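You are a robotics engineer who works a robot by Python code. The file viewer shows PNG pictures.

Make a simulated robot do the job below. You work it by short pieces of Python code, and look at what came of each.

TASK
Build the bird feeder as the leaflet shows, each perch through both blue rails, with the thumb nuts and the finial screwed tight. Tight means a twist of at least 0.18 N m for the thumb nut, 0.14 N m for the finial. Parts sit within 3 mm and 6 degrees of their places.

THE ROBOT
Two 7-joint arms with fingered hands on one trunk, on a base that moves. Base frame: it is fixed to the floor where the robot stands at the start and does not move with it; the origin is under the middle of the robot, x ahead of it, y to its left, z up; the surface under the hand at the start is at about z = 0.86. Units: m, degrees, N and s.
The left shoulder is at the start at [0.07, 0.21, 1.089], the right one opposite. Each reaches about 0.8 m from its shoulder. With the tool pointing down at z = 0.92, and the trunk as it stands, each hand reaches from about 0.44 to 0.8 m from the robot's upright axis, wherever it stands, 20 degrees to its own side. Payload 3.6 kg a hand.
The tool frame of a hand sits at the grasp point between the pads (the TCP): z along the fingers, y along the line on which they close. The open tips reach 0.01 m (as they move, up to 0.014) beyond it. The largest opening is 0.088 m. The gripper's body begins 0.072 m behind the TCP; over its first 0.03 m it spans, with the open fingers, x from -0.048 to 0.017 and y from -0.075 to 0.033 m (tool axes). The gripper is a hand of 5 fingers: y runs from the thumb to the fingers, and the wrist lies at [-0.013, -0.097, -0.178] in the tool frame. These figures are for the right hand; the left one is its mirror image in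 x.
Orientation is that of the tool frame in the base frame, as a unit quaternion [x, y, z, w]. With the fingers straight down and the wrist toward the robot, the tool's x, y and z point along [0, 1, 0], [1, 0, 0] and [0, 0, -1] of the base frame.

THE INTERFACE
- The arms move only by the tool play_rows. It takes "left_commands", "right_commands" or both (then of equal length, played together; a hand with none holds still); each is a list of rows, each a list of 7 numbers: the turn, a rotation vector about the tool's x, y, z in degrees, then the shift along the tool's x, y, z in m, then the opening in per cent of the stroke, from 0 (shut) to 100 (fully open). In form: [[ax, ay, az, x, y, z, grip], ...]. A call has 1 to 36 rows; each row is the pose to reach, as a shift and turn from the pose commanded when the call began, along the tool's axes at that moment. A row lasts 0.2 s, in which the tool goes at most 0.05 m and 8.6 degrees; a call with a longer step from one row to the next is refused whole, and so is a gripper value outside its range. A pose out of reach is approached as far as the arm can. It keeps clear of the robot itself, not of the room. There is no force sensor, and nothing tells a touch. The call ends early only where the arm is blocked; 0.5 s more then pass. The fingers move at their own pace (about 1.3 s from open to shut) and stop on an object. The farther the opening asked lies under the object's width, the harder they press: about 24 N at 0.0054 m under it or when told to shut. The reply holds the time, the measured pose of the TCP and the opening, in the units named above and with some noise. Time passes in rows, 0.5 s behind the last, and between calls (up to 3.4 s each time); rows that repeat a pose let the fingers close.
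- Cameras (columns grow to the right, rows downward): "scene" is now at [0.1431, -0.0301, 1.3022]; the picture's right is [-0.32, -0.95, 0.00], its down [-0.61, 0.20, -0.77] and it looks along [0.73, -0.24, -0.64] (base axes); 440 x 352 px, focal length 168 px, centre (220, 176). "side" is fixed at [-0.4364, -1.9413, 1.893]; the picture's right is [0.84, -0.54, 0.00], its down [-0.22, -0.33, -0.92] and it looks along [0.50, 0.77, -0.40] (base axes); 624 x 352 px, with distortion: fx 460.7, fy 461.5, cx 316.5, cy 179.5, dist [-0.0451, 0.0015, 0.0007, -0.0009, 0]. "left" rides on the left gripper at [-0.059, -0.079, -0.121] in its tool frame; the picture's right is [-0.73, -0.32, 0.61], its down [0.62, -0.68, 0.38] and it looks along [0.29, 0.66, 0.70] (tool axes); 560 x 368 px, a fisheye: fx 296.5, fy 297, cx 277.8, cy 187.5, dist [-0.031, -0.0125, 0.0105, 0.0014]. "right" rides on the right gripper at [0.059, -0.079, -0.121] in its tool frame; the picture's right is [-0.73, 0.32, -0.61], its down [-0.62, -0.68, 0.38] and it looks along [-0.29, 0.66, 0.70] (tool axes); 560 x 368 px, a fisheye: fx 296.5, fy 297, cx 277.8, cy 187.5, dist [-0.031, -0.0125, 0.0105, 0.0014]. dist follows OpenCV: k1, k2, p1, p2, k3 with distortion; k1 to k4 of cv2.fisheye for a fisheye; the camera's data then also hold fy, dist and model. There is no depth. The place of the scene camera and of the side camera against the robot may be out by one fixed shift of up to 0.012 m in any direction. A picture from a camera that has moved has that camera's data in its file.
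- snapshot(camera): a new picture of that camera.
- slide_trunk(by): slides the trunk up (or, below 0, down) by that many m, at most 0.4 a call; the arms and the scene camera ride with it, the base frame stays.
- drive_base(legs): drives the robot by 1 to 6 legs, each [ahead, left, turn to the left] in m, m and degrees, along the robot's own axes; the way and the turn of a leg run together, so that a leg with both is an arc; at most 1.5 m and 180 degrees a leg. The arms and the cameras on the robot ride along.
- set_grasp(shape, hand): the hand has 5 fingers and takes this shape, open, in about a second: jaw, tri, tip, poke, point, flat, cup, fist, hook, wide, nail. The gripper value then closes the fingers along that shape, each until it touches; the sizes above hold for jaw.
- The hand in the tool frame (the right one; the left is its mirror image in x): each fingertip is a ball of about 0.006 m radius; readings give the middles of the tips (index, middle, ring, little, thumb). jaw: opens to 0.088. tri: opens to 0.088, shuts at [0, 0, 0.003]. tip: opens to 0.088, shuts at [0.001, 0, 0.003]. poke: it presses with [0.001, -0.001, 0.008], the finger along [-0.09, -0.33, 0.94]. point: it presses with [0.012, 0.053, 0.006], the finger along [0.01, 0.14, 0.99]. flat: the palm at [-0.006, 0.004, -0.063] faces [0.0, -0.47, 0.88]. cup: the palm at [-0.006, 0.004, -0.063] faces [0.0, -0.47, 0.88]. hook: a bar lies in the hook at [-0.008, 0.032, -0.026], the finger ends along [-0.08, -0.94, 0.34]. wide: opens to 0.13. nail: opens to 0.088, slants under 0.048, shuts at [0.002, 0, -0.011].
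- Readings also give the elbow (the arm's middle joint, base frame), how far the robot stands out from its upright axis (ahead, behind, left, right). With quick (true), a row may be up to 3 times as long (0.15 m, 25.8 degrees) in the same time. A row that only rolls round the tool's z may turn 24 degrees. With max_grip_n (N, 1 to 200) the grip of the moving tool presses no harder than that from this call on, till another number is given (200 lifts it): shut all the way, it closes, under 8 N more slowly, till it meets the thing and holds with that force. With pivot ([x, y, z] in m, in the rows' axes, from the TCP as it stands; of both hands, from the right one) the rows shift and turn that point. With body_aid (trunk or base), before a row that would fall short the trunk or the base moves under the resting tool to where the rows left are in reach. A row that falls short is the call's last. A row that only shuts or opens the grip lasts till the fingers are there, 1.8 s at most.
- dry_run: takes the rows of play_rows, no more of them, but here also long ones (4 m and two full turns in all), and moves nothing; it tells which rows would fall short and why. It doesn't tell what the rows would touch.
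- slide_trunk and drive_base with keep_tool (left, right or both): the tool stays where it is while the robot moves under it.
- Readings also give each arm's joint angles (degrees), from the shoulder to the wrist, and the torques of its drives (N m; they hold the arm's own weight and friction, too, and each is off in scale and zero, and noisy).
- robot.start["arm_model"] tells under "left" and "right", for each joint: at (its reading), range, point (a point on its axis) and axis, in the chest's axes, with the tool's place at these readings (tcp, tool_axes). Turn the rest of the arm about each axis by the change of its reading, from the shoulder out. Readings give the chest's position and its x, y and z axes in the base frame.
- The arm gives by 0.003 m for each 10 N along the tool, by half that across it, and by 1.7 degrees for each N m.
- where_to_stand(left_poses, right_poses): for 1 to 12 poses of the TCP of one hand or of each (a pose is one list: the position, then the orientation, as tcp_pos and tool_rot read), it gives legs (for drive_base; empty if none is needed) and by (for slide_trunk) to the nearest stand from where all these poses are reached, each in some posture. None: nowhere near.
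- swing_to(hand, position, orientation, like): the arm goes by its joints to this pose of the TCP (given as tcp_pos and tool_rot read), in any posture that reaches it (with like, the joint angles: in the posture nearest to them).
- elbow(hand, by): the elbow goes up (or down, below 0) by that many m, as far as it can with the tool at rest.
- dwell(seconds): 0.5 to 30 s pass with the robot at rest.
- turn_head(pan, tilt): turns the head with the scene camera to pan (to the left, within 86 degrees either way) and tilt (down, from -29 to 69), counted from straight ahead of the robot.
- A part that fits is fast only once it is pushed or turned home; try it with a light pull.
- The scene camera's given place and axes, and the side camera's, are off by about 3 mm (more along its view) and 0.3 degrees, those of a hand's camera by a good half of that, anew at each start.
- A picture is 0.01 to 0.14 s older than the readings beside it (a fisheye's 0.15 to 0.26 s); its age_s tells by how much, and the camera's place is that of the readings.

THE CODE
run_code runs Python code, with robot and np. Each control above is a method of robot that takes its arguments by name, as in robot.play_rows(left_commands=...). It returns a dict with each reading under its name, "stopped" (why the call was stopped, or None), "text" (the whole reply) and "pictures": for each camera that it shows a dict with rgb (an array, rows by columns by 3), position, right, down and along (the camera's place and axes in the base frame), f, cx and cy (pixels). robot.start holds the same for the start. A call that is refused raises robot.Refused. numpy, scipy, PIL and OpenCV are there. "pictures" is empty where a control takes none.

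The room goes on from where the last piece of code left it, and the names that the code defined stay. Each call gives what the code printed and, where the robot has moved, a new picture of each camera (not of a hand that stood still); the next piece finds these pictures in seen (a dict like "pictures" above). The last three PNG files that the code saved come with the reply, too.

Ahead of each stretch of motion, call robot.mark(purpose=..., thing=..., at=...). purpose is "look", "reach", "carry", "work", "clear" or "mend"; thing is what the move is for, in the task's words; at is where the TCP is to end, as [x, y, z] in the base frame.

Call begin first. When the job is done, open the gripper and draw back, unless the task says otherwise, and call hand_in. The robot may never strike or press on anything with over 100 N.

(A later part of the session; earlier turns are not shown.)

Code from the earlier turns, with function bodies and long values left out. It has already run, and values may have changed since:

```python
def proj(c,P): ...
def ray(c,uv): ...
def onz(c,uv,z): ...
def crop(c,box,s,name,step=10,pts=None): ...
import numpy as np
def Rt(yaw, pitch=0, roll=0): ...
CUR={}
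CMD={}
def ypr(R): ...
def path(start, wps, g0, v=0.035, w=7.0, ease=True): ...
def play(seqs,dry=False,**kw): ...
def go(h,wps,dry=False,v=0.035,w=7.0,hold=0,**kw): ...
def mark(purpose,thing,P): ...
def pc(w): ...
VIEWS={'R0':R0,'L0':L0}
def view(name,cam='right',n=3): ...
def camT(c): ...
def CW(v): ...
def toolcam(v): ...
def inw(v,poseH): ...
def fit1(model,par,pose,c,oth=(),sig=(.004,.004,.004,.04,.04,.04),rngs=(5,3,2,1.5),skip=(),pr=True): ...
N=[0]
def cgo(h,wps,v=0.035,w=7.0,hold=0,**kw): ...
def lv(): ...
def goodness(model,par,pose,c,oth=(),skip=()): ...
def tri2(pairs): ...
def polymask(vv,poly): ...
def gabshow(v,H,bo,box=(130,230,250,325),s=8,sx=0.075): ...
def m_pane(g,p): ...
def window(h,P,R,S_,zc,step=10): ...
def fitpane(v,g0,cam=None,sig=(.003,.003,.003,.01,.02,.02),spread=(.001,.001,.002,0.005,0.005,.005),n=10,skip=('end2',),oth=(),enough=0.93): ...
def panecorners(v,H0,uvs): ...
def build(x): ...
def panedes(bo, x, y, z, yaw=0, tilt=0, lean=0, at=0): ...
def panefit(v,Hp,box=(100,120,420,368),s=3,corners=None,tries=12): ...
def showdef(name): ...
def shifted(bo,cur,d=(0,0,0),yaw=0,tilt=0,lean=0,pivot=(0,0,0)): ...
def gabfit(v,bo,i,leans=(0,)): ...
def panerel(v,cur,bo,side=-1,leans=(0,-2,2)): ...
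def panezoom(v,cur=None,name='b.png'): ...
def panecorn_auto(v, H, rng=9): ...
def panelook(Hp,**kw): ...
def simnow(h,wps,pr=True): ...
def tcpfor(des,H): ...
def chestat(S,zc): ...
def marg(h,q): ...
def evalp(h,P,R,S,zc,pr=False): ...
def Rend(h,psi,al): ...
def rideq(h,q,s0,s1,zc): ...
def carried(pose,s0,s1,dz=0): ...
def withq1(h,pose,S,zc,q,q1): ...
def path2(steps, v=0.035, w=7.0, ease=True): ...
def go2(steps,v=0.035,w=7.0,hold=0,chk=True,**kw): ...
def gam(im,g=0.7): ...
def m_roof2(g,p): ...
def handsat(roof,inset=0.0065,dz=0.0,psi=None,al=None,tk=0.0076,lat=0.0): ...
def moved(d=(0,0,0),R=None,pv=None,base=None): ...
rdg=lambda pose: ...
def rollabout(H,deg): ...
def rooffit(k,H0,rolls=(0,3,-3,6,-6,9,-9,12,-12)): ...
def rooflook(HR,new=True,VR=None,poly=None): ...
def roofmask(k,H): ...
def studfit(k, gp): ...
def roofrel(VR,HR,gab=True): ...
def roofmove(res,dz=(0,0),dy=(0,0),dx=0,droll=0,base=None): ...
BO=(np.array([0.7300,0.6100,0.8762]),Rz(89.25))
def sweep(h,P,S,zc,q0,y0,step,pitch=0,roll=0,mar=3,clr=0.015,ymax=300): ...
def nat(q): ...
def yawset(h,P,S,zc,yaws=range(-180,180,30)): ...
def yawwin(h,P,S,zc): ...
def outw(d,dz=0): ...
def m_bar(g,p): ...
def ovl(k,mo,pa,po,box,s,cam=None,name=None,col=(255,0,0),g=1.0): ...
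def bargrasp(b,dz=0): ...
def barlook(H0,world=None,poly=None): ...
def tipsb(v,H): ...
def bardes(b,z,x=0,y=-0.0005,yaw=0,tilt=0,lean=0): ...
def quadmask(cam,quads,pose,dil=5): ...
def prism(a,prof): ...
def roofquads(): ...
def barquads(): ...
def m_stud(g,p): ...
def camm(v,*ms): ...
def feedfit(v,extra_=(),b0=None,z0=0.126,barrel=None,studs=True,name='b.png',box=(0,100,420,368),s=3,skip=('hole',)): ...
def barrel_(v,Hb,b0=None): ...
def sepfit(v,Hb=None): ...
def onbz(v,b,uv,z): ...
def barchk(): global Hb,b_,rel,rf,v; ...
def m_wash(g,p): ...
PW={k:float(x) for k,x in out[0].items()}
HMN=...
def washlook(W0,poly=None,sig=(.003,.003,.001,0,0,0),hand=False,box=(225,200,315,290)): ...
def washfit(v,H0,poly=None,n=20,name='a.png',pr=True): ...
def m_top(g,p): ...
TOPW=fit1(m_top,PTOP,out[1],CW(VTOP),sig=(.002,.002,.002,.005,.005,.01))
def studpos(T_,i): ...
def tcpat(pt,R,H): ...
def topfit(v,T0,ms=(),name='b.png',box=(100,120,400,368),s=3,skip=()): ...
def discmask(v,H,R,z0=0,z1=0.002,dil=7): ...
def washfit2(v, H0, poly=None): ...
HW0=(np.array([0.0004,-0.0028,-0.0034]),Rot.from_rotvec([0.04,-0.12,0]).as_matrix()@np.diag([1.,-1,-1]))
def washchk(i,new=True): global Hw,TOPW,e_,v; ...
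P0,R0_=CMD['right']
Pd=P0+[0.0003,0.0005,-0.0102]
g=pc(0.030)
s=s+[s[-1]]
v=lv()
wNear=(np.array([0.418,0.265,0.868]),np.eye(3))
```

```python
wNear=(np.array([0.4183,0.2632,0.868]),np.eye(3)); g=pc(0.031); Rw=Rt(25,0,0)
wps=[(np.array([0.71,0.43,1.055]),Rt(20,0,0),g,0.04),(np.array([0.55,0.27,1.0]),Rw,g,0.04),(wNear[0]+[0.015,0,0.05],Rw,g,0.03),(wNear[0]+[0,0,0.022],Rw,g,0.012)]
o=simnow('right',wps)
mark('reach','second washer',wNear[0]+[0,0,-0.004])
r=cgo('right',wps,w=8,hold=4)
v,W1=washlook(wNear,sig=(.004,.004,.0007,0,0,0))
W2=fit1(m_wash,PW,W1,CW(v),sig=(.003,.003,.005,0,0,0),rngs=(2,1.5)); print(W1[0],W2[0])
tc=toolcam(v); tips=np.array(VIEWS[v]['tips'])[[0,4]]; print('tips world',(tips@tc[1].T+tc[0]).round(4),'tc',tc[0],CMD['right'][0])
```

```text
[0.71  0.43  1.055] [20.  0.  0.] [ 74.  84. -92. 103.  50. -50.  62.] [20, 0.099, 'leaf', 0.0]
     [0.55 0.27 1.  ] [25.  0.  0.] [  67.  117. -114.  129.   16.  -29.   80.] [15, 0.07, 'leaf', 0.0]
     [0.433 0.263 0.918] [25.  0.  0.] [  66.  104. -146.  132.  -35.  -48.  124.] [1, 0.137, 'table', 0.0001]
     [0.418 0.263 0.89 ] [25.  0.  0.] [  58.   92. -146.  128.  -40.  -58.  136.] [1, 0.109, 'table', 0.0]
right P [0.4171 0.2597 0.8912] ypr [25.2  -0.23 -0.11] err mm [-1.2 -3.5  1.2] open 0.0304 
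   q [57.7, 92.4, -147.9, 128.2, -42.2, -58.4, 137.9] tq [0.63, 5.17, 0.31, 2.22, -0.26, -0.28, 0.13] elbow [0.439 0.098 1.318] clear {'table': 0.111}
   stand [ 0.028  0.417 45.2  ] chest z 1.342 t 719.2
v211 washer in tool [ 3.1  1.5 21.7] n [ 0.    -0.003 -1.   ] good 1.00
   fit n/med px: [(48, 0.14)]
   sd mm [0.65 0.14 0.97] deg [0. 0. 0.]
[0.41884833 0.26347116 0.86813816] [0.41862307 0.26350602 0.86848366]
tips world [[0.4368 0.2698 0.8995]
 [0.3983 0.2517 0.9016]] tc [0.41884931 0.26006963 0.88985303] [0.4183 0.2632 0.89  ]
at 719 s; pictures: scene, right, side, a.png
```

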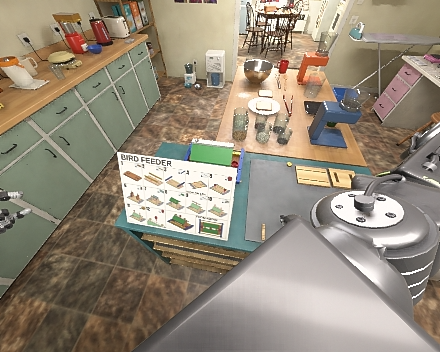

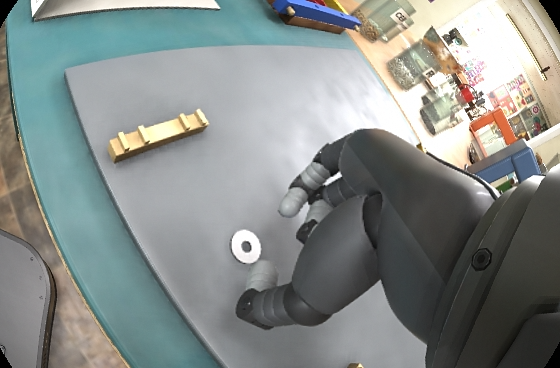

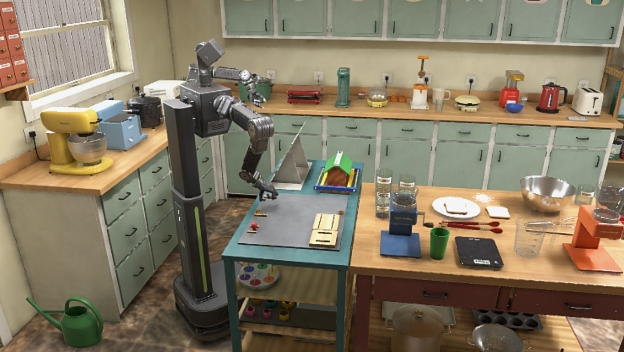

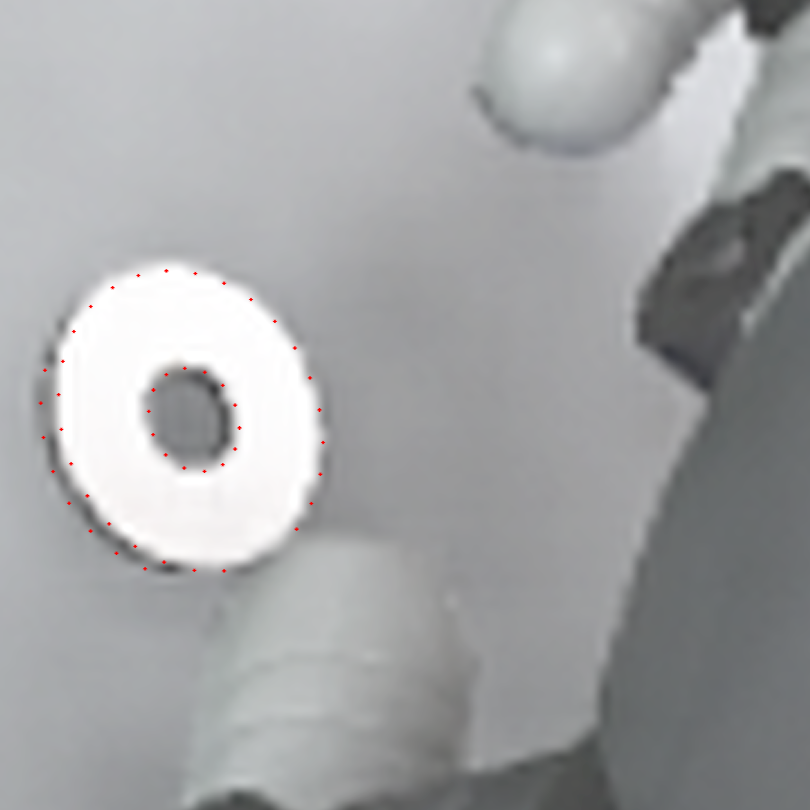

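```python
P0,R0_=CMD['right']; Pc=P0+R0_@[0.0018,0.0019,0.0252]
r=go('right',[(Pc+[0,0,0.005],R0_,g,0.007),(Pc,R0_,g,0.002)],hold=3)
print(CUR['right_fingertips'][0],CUR['right_fingertips'][4])
v,W1=washlook(W1)
```

```text
right P [0.4178 0.2639 0.8644] ypr [25.2  -0.07 -0.09] err mm [-1.5 -1.8 -0.4] open 0.0312 
   q [46.8, 85.4, -139.3, 123.7, -41.5, -61.8, 142.5] tq [1.6, 5.13, 0.11, 1.44, -0.13, 0.01, 0.18] elbow [0.456 0.12  1.293] clear {'table': 0.084}
   stand [ 0.028  0.417 45.2  ] chest z 1.339 t 722.1
[0.0013, 0.0212, -0.0107] [0.0012, -0.0222, -0.0117]
v212 washer in tool [ 0.  -0.6 -4.2] n [ 0.    -0.002 -1.   ] good 0.98
at 722 s; pictures: scene, right, side, a.png
```

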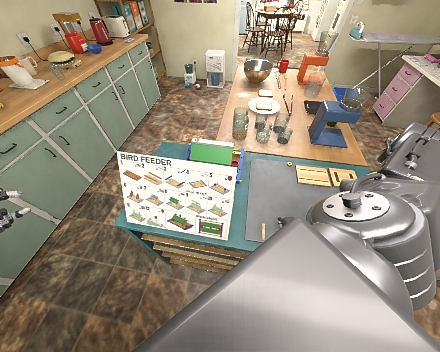

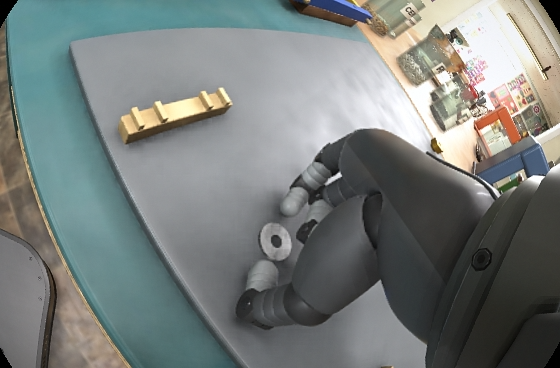

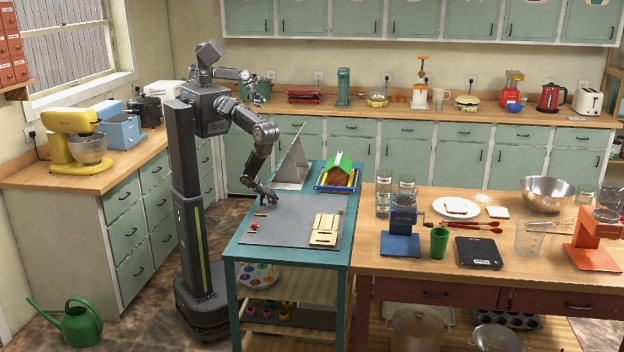

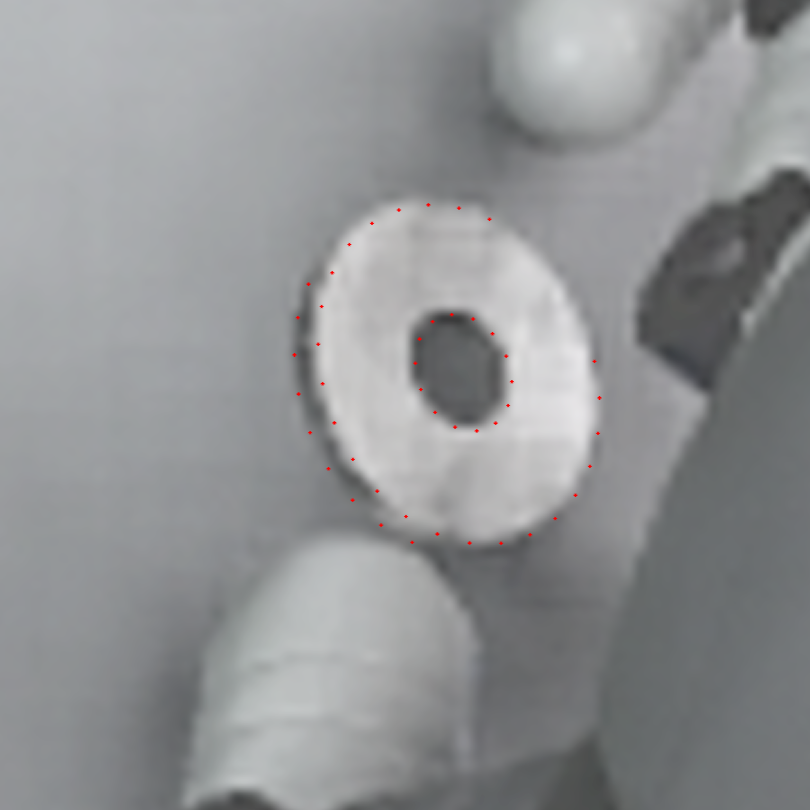

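```python
P0,R0_=CMD['right']; Pc=P0+R0_@[-0.0008,0,0.0006]
s=[(Pc,R0_,g)]*2+[(Pc,R0_,0)]*3
r=play({'right':s},max_grip_n=5)
mark('carry','second washer',[0.73,0.535,1.005])
r=go('right',[(Pc+[0.003,0,0.034],R0_,0,0.008)],hold=3)
print(CUR['right_fingertips'][0],CUR['right_fingertips'][4])
N[0]+=1; v=lv(); view(v,'right',4); Hw=washfit(v,HW0)
```

```text
right P [0.4187 0.2637 0.8641] ypr [25.2  -0.16 -0.02] err mm [-0.9 -1.2 -0.1] open 0.0162 
   q [46.8, 85.4, -139.2, 123.5, -41.5, -61.6, 142.7] tq [0.24, 5.68, -0.75, 1.37, 0.12, -0.03, 0.07] elbow [0.456 0.12  1.293] clear {'table': 0.084}
   stand [ 0.028  0.417 45.2  ] chest z 1.3389 t 724.0
right P [0.4211 0.2625 0.8977] ypr [25.2  -0.23 -0.11] err mm [-1.5 -2.4 -0.5] open 0.014 
   q [46.2, 93.9, -135.2, 129.5, -41.4, -57.4, 136.8] tq [1.08, 6.44, 0.5, 2.23, -0.26, -0.3, 0.15] elbow [0.438 0.098 1.324] clear {'table': 0.116}
   stand [ 0.028  0.417 45.2  ] chest z 1.34 t 726.2
[0.0032, 0.0121, -0.0108] [0.0024, -0.0151, -0.0104]
    v213 washer in tool [ 0.3 -1.9 -3.5] n [ 0.164  0.054 -0.985] good 0.94
    v213 washer in tool [ 0.4 -2.  -3.6] n [ 0.125  0.035 -0.992] good 0.90
    v213 washer in tool [ 0.4 -2.1 -3.7] n [ 0.1    0.012 -0.995] good 0.90
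    v213 washer in tool [ 0.5 -2.2 -3.9] n [ 0.089  0.003 -0.996] good 0.90
at 726 s; pictures: scene, right, side, a.png
```

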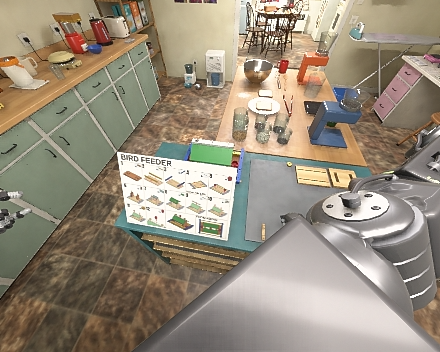

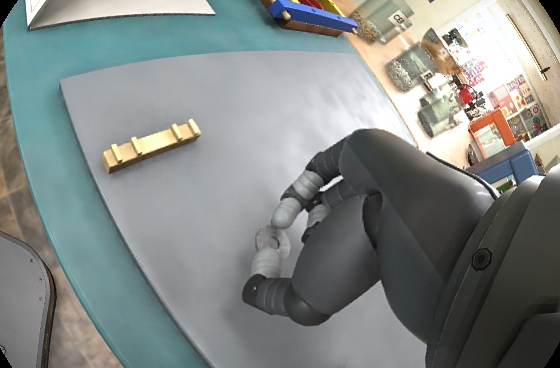

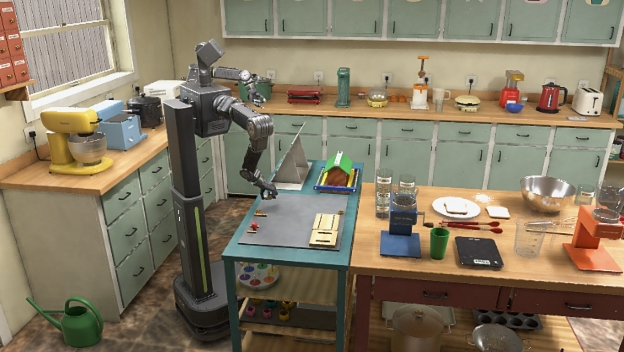

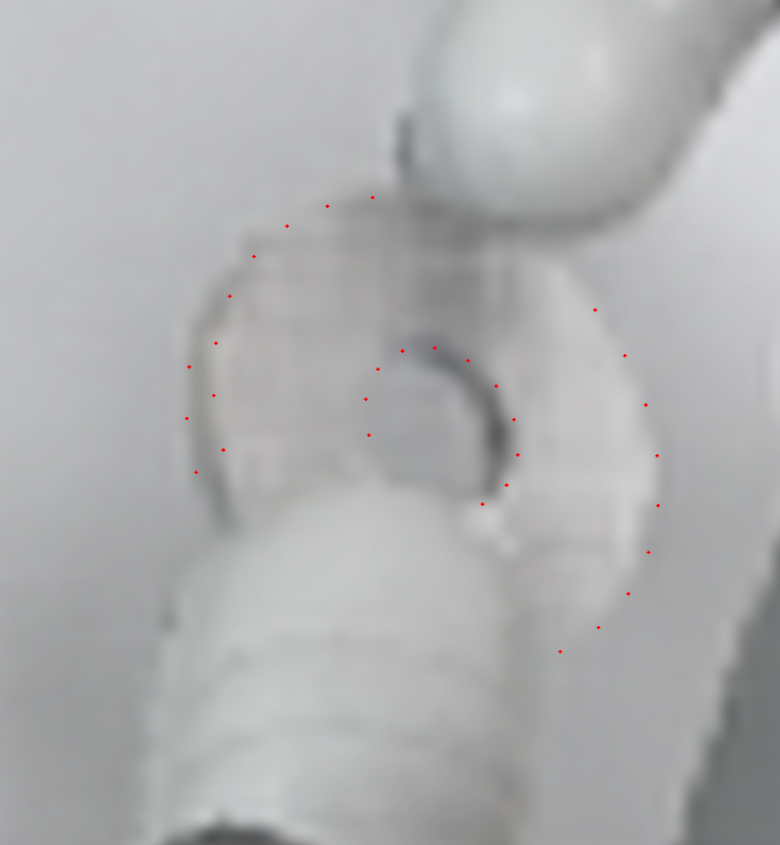

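```python
HW0=(np.array([0.0004,-0.0021,-0.0037]),Hw[1]); Rs=Rt(15,0,0)
TOPW=(np.array([0.7292,0.6098,1.001]),TOPW[1])
Pa=tcpat(studpos(TOPW,0)+[0,0,0.007],Rs,HW0); print(Pa)
wps=[(np.array([0.45,0.26,0.93]),Rt(20,0,0),0,0.025),(np.array([0.57,0.28,1.0]),Rt(12,0,0),0,0.035),(np.array([0.70,0.44,1.052]),Rs,0,0.04),(Pa+[0,-0.012,0.016],Rs,0,0.03),(Pa,Rs,0,0.008)]
o=simnow('right',wps)
```

```text
[0.73030801 0.53465843 1.02768145]
     [0.45 0.26 0.93] [20.  0.  0.] [  50.  103. -128.  134.  -31.  -50.  129.] [10, 0.133, 'table', 0.0]
     [0.57 0.28 1.  ] [12.  0.  0.] [ 49. 110. -98. 129.  12. -40. 102.] [10, 0.121, 'leaf', 0.0]
     [0.7   0.44  1.052] [15.  0.  0.] [ 56.  82. -73. 105.  46. -57.  69.] [17, 0.058, 'leaf', 0.0]
     [0.73  0.523 1.044] [15.  0.  0.] [ 60.  65. -72.  90.  44. -62.  65.] [19, 0.099, 'leaf', 0.0]
     [0.73  0.535 1.028] [15.  0.  0.] [ 60.  62. -72.  87.  43. -61.  66.] [19, 0.1, 'leaf', 0.0001]
at 726 s; pictures: none, as the robot has not moved
```

```python
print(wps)
print(Pa, ypr(Rs))
showdef('washchk')
showdef('cgo')
showdef('path')
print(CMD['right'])
```

```text
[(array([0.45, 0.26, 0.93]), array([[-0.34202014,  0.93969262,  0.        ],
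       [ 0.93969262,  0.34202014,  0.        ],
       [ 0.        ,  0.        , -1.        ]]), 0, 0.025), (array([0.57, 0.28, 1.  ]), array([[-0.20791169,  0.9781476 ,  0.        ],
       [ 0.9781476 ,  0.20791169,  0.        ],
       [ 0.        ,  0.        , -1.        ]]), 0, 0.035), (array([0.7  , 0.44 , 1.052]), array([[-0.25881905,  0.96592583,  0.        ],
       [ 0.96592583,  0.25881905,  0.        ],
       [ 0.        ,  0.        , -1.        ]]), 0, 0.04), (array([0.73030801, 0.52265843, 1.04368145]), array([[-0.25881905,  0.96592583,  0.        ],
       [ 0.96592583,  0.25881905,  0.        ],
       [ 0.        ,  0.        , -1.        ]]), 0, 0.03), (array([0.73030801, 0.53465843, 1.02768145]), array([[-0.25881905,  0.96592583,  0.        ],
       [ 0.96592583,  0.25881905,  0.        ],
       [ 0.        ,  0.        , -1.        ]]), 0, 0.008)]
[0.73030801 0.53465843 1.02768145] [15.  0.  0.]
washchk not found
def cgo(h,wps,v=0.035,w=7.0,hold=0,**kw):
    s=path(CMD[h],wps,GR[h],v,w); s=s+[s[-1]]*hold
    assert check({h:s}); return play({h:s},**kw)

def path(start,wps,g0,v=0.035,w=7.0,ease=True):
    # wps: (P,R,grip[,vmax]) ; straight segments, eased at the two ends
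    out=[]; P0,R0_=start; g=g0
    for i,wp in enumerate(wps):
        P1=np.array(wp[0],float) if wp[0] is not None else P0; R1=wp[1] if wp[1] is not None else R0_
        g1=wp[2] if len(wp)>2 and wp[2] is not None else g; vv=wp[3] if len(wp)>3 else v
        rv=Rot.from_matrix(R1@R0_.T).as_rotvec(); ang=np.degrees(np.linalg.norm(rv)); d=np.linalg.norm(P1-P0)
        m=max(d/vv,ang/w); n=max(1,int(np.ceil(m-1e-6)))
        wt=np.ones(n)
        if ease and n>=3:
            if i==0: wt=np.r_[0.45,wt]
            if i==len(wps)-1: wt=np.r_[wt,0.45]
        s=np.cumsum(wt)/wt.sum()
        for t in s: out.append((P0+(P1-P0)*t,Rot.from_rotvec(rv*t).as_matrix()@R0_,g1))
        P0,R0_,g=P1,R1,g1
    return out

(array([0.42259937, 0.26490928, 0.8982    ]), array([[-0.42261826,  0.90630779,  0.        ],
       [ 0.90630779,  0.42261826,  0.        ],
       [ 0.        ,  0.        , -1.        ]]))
at 726 s; pictures: none, as the robot has not moved
```

```python
r=cgo('right',wps,w=8,hold=4)
print(washchk(0))
```

```text
right P [0.7279 0.5319 1.0261] ypr [14.8   0.13 -0.22] err mm [-2.4 -2.7 -1.6] open 0.0 
   q [52.6, 63.3, -63.8, 90.3, 40.2, -63.4, 65.2] tq [11.47, 4.89, 6.01, 1.13, -0.32, 0.11, 0.11] elbow [0.51  0.233 1.254] clear {'leaf': 0.097, 'feeder': 0.118}
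   stand [ 0.028  0.417 45.2  ] chest z 1.3408 t 732.1
    v214 washer in tool [ 0.1 -2.3 -3.7] n [-0.075  0.147 -0.986] good 0.48
   top [0.7272 0.6087 1.0006] [89.4  -0.14  0.51] good 0.89
   washer from stud tip (u,v,z) [-0.27 -0.94  4.83]
None
at 732 s; pictures: scene, right, side, a.png, b.png
```

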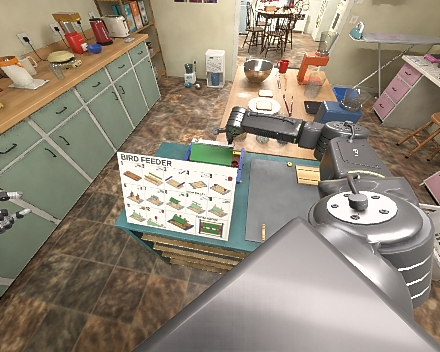

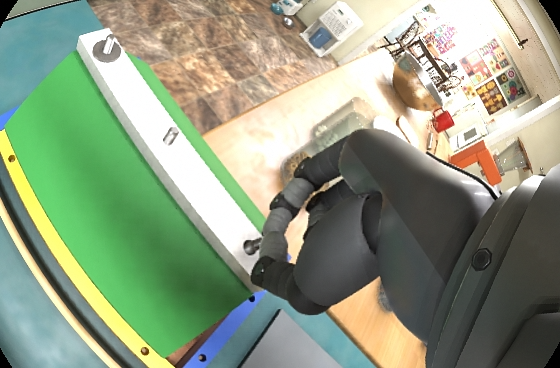

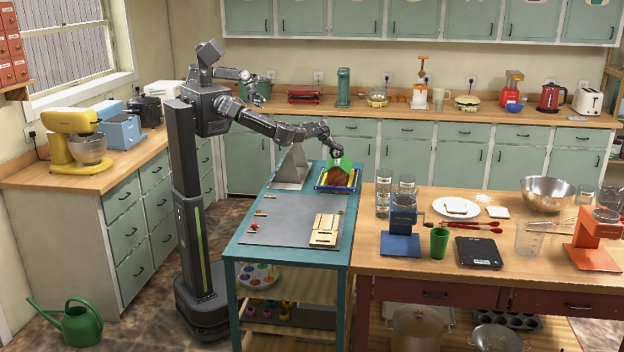

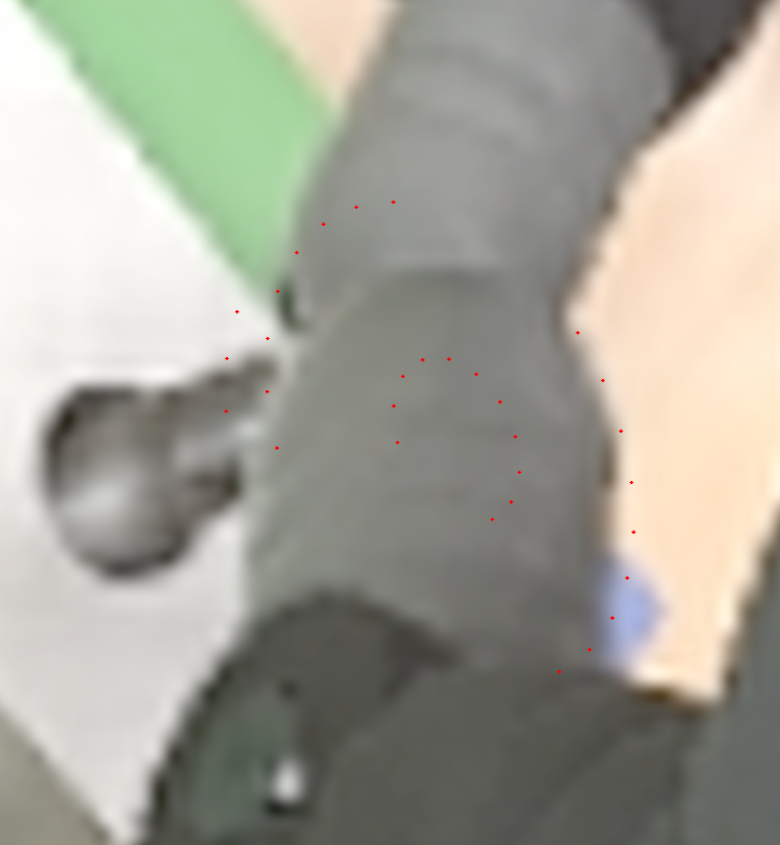

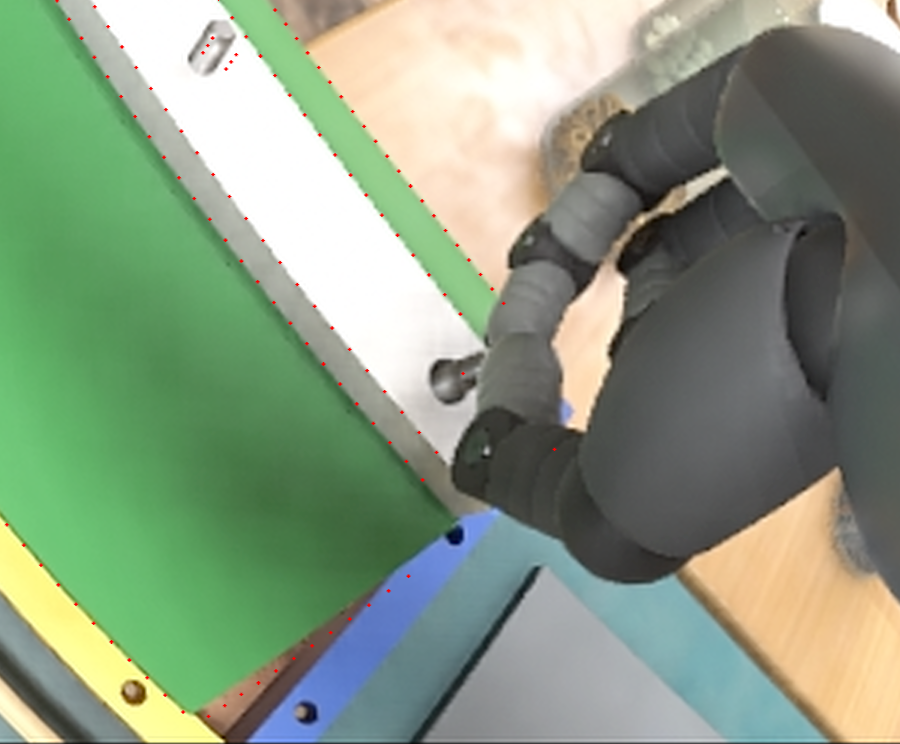

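```python
from PIL import Image
for cam in ['scene','side','right']:
    s=robot.snapshot(camera=cam)
    print(type(s), list(s.keys()) if isinstance(s,dict) else None)
    p=s['pictures'][cam] if 'pictures' in s else s
    globals()['SN_'+cam]=p
im=Image.fromarray(SN_scene['rgb']).crop((200,120,360,260)).resize((1120,980),Image.BICUBIC); im.save('a.png')
im=Image.fromarray(SN_side['rgb']).crop((215,140,385,270)).resize((1190,910),Image.BICUBIC); im.save('b.png')
im=Image.fromarray(VIEWS['v213']['rgb'] if isinstance(VIEWS,dict) and 'v213' in VIEWS and 'rgb' in VIEWS['v213'] else SN_right['rgb']); im=im.resize((1120,736),Image.BICUBIC); im.save('c.png')
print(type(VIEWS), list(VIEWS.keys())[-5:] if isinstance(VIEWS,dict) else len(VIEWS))
showdef('view'); showdef('lv'); showdef('proj'); showdef('onz'); showdef('crop')
```

```text
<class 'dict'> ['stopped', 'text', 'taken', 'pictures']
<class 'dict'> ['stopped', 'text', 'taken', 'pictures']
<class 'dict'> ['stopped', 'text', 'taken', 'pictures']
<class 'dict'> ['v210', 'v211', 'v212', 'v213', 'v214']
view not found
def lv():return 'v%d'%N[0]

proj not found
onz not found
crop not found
at 732 s; pictures: a.png, b.png, c.png
```

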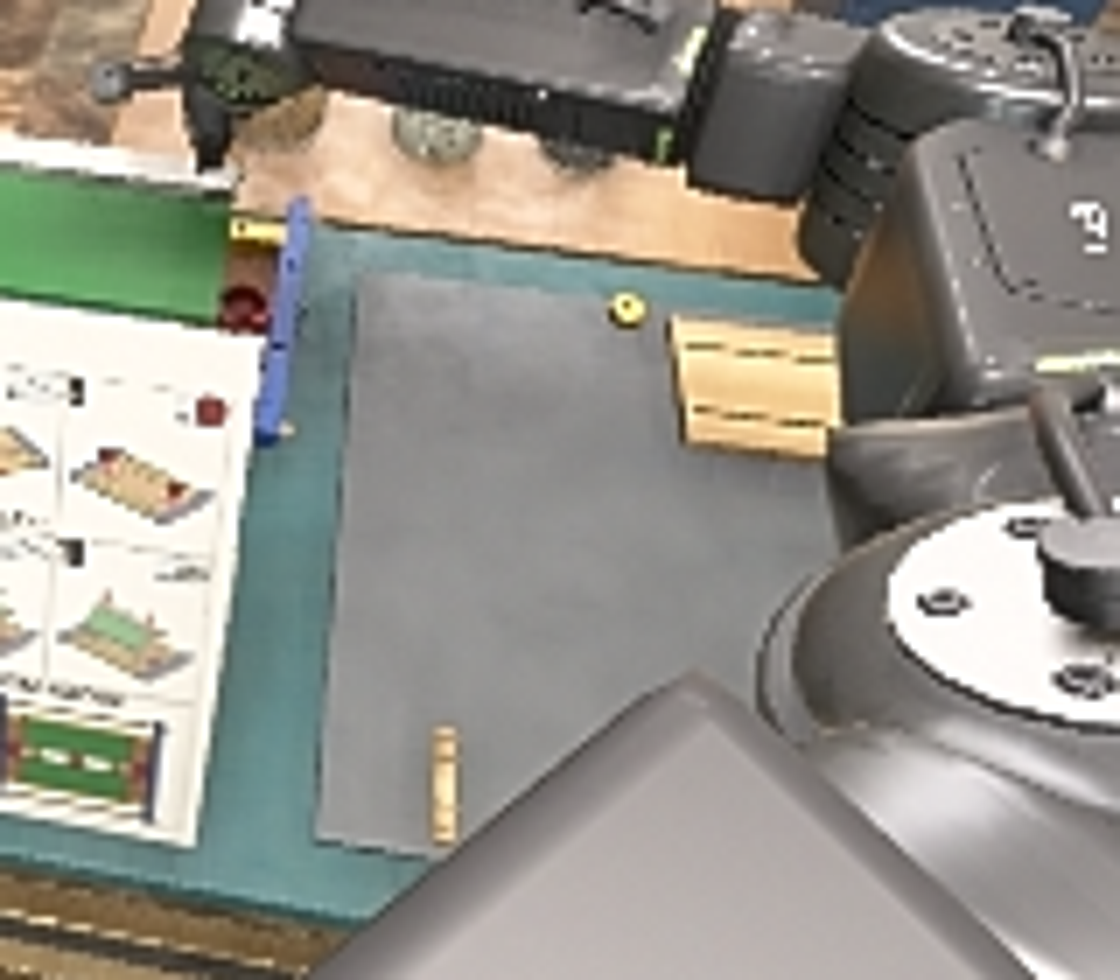

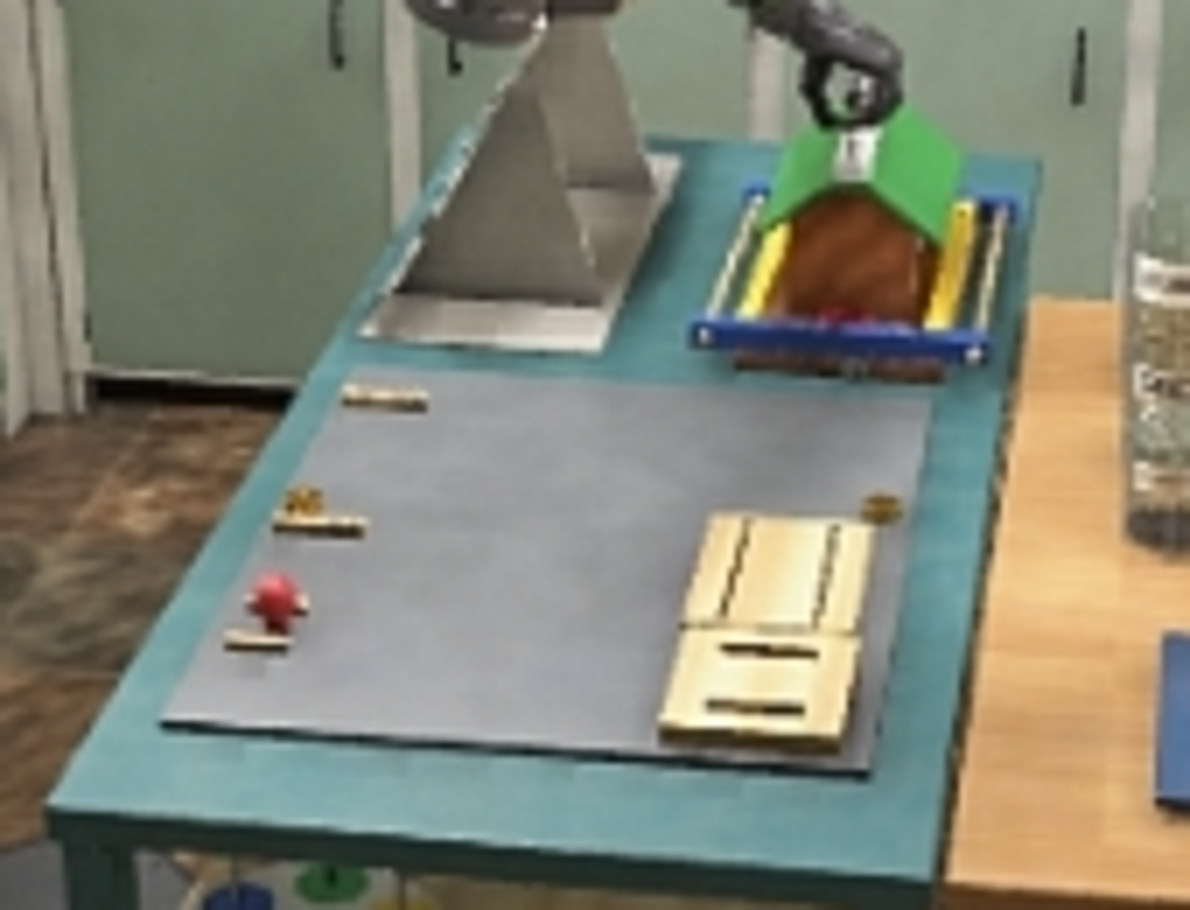

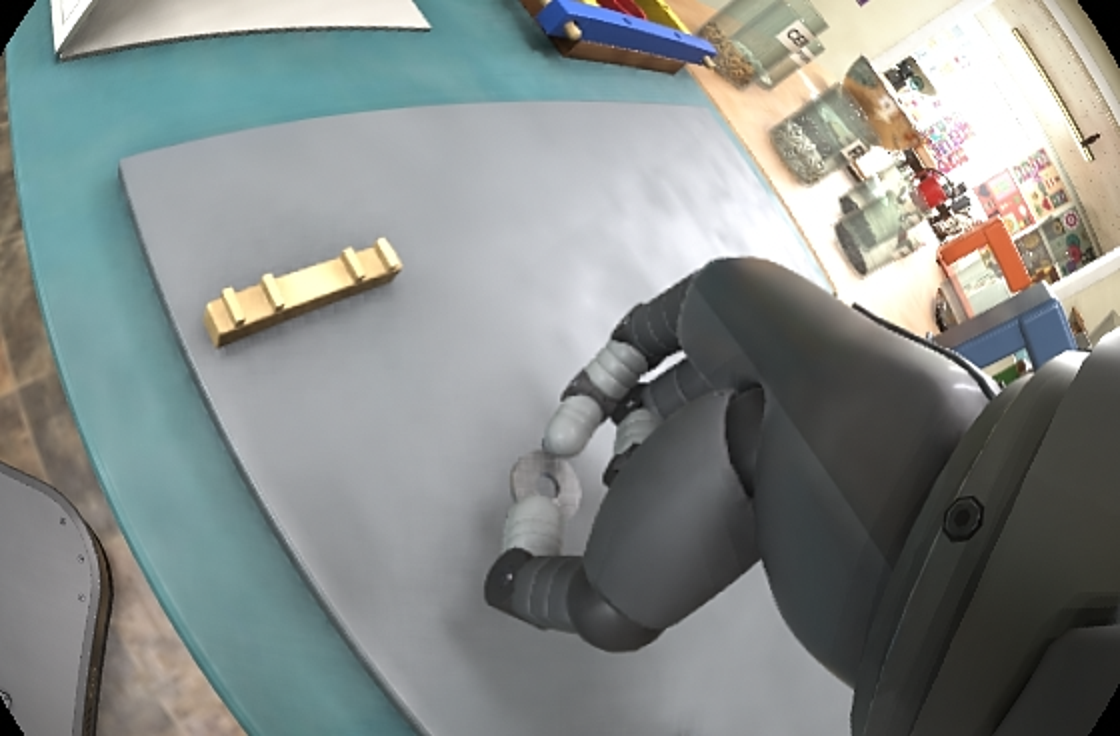

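```python
def avgsnap(cam,n=8):
    acc=0
    for i in range(n):
        s=robot.snapshot(camera=cam); p=s['pictures'][cam]; acc=acc+p['rgb'].astype(float)
    p=dict(p); p['rgb']=(acc/n).clip(0,255).astype(np.uint8); return p
AS_side=avgsnap('side',8); AS_scene=avgsnap('scene',8); AS_right=avgsnap('right',4)
Image.fromarray(AS_side['rgb']).crop((305,165,370,205)).resize((1300,800),Image.BICUBIC).save('a.png')
Image.fromarray(AS_scene['rgb']).crop((220,135,270,195)).resize((900,1080),Image.BICUBIC).save('b.png')
Image.fromarray(AS_right['rgb']).crop((130,260,350,368)).resize((1320,648),Image.BICUBIC).save('c.png')
print([ (k,VIEWS[k].get('cam',None) if isinstance(VIEWS[k],dict) else None) for k in list(VIEWS.keys())[-8:]])
print(VIEWS['v213'].keys())
import inspect
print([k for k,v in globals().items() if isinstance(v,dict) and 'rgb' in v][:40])
print(list(VIEWS.keys())[:60])
```

```text
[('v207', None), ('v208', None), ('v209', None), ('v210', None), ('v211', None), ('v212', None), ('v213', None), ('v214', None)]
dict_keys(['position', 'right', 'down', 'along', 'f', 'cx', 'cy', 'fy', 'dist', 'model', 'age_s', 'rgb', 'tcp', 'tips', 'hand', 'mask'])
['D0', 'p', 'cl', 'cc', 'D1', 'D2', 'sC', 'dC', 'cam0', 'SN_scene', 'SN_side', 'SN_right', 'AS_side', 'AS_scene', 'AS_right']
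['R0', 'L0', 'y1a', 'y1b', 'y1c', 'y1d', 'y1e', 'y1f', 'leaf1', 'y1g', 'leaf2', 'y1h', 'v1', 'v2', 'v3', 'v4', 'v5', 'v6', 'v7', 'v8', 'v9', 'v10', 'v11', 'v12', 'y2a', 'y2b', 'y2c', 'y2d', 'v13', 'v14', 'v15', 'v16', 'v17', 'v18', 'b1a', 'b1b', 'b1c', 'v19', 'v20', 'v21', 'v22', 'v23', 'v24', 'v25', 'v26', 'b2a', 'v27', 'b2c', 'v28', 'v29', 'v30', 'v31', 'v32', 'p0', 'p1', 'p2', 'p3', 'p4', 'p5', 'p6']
at 732 s; pictures: a.png, b.png, c.png
```

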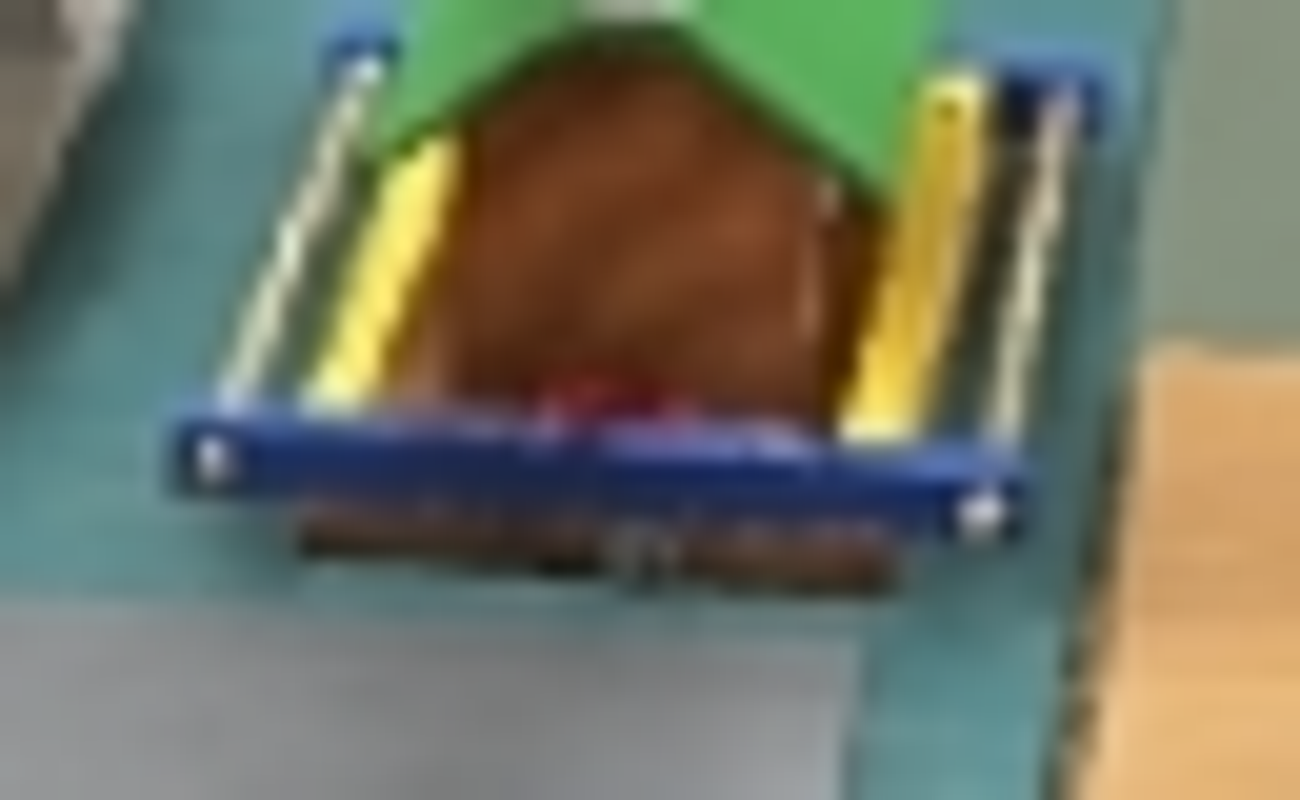

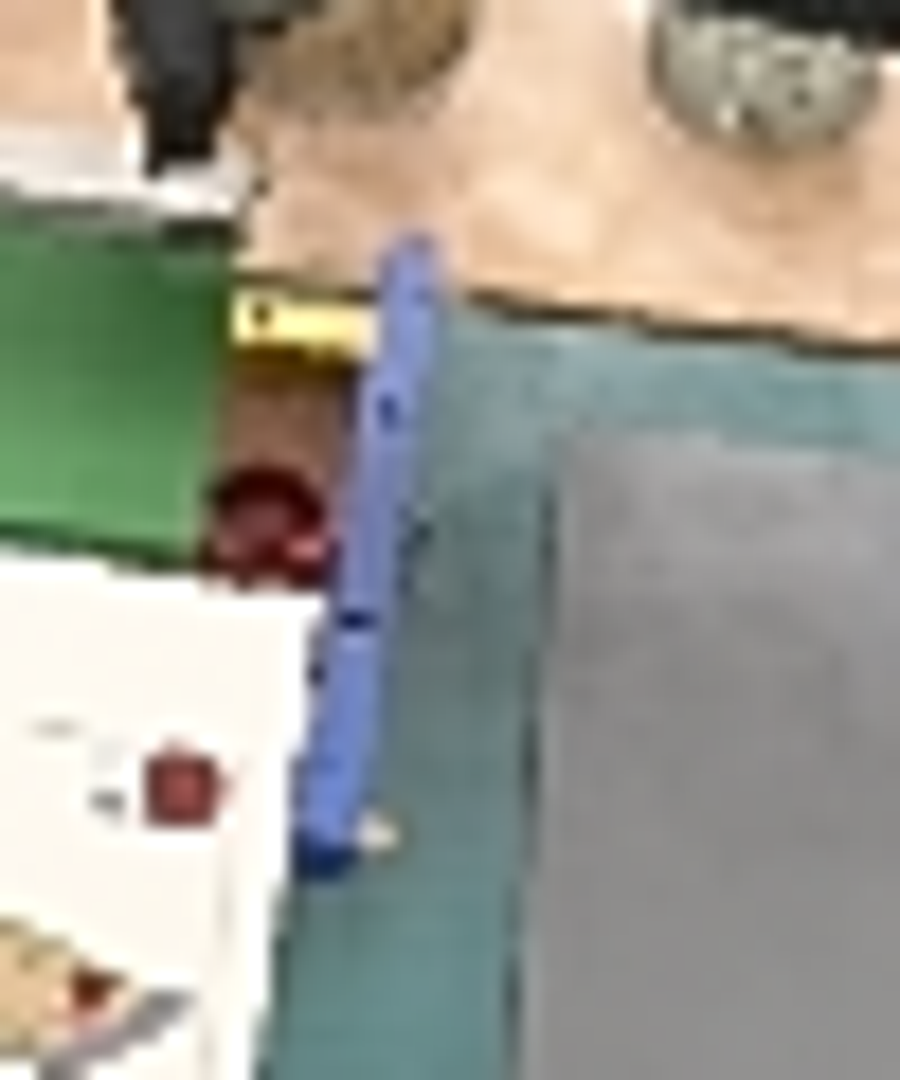

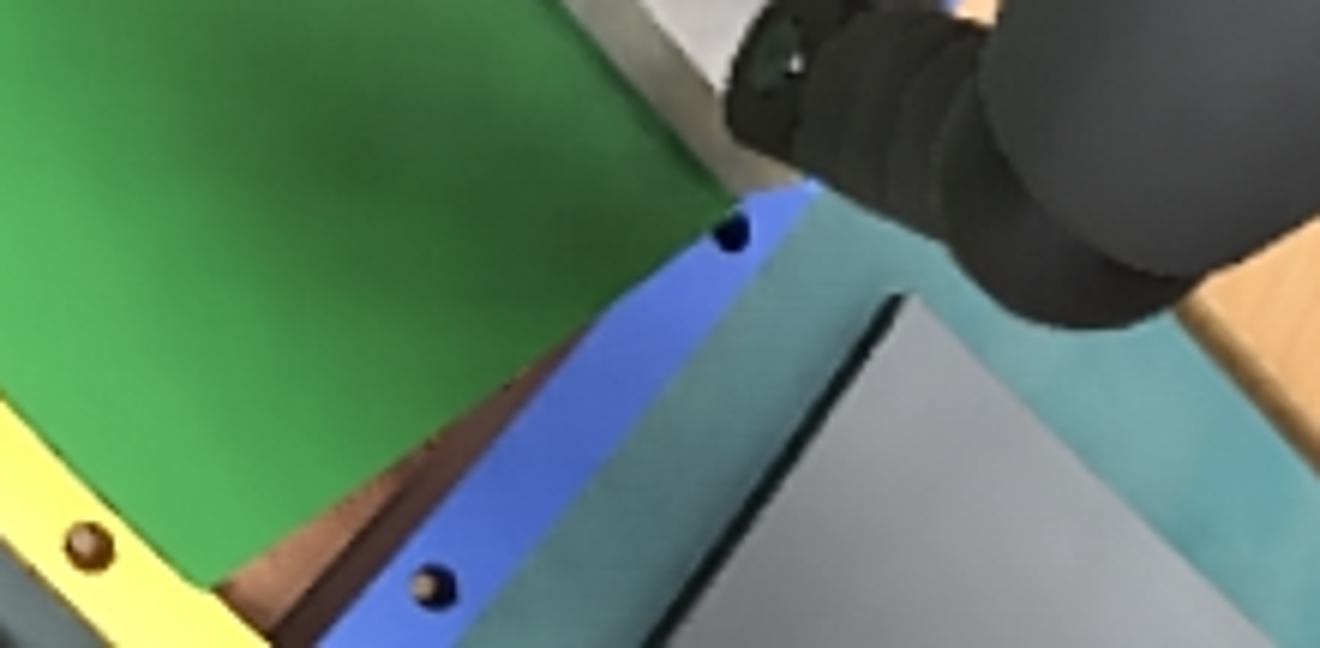

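```python
import inspect
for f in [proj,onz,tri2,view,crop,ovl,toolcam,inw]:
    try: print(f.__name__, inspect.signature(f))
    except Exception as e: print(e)
for k in ['tri2','toolcam','inw','ovl','washlook','washfit','washfit2','m_wash']:
    showdef(k)
print(PW)
```

```text
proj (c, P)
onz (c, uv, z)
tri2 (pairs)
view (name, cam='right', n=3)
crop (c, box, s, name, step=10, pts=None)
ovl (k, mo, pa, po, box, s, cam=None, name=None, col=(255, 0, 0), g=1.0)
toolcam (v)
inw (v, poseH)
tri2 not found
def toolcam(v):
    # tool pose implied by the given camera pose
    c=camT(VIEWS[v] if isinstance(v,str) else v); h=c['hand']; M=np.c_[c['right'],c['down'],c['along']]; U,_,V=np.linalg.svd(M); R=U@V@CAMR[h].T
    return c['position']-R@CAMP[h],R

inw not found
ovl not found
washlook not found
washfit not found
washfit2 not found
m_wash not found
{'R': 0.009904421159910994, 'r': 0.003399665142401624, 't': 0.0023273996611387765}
at 732 s; pictures: none, as the robot has not moved
```

```python
showdef('camT')
cS=camT(dict(AS_side,hand=None)) if True else None
cC=camT(dict(AS_scene,hand=None))
print(cS['position'],cC['position'])
print(tri2([(cS,(337.25-0.5,192.75-0.5)),(cC,(243.3-0.5,164.7-0.5))]))
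print('side on z', onz(cS,(336.75,192.25),0.867), 'scene', onz(cC,(242.8,164.2),0.867))
print(BO[0],ypr(BO[1]))
for nm in ['PB','PTOP','PBL','PY','PC','PG','PP','PR','PT','PM']:
    if nm in globals(): print(nm, globals()[nm])
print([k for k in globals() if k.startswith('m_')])
```

```text
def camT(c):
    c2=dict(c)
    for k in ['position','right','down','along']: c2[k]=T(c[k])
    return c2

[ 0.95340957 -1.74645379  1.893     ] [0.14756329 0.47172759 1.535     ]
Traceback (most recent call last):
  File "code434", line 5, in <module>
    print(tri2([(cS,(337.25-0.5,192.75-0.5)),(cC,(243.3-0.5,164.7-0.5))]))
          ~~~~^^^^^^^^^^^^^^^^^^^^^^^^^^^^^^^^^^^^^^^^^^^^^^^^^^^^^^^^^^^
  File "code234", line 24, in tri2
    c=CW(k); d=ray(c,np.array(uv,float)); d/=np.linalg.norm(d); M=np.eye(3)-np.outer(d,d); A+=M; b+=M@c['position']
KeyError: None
at 732 s; pictures: none, as the robot has not moved
```

```python
def tri3(pairs):
    A=np.zeros((3,3)); b=np.zeros(3)
    for c,uv in pairs:
        d=ray(c,np.array(uv,float)); d=d/np.linalg.norm(d); M=np.eye(3)-np.outer(d,d); A+=M; b+=M@c['position']
    X=np.linalg.solve(A,b); return X,[np.round(proj(c,X)-np.array(uv),1) for c,uv in pairs]
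print(tri3([(cS,(336.75,192.25)),(cC,(242.8,164.2))]))
print('side on z', onz(cS,(336.75,192.25),0.867), 'scene', onz(cC,(242.8,164.2),0.867))
print(BO[0],ypr(BO[1]))
for nm in ['PB','PTOP','PBL','PY','PC','PG','PP','PR','PT','PM','SG']:
    if nm in globals(): print(nm, globals()[nm])
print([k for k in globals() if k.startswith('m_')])
```

```text
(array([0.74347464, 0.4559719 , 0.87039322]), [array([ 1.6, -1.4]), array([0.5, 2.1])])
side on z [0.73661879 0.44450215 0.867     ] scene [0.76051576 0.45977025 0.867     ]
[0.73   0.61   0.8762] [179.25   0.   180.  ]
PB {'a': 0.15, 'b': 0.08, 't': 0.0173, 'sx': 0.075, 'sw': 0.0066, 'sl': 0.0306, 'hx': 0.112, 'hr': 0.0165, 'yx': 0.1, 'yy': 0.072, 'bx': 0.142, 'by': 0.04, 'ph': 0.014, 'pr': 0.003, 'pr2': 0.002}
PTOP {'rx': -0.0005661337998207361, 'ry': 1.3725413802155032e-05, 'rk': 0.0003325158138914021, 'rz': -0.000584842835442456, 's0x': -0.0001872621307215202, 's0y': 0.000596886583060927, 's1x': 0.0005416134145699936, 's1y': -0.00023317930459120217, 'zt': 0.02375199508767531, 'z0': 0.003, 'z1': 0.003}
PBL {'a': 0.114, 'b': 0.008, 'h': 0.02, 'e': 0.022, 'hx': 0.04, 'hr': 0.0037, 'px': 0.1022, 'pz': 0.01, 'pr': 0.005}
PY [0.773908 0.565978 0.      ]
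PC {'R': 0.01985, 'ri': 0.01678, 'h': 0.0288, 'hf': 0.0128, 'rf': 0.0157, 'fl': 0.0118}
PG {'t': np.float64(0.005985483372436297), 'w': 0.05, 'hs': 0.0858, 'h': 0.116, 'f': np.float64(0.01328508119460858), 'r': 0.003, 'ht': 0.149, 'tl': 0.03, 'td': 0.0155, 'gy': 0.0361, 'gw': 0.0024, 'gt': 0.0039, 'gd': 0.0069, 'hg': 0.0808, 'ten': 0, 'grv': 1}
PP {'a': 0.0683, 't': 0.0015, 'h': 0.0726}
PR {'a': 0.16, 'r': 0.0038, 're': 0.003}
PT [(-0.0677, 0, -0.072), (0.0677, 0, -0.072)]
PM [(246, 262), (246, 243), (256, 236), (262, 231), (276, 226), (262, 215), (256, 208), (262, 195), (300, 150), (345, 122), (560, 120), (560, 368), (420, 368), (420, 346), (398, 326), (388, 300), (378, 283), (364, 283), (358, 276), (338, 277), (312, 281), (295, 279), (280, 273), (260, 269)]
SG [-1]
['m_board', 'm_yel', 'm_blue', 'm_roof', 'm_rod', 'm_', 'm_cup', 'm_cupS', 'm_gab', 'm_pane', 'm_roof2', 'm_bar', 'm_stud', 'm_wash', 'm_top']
at 732 s; pictures: none, as the robot has not moved
```

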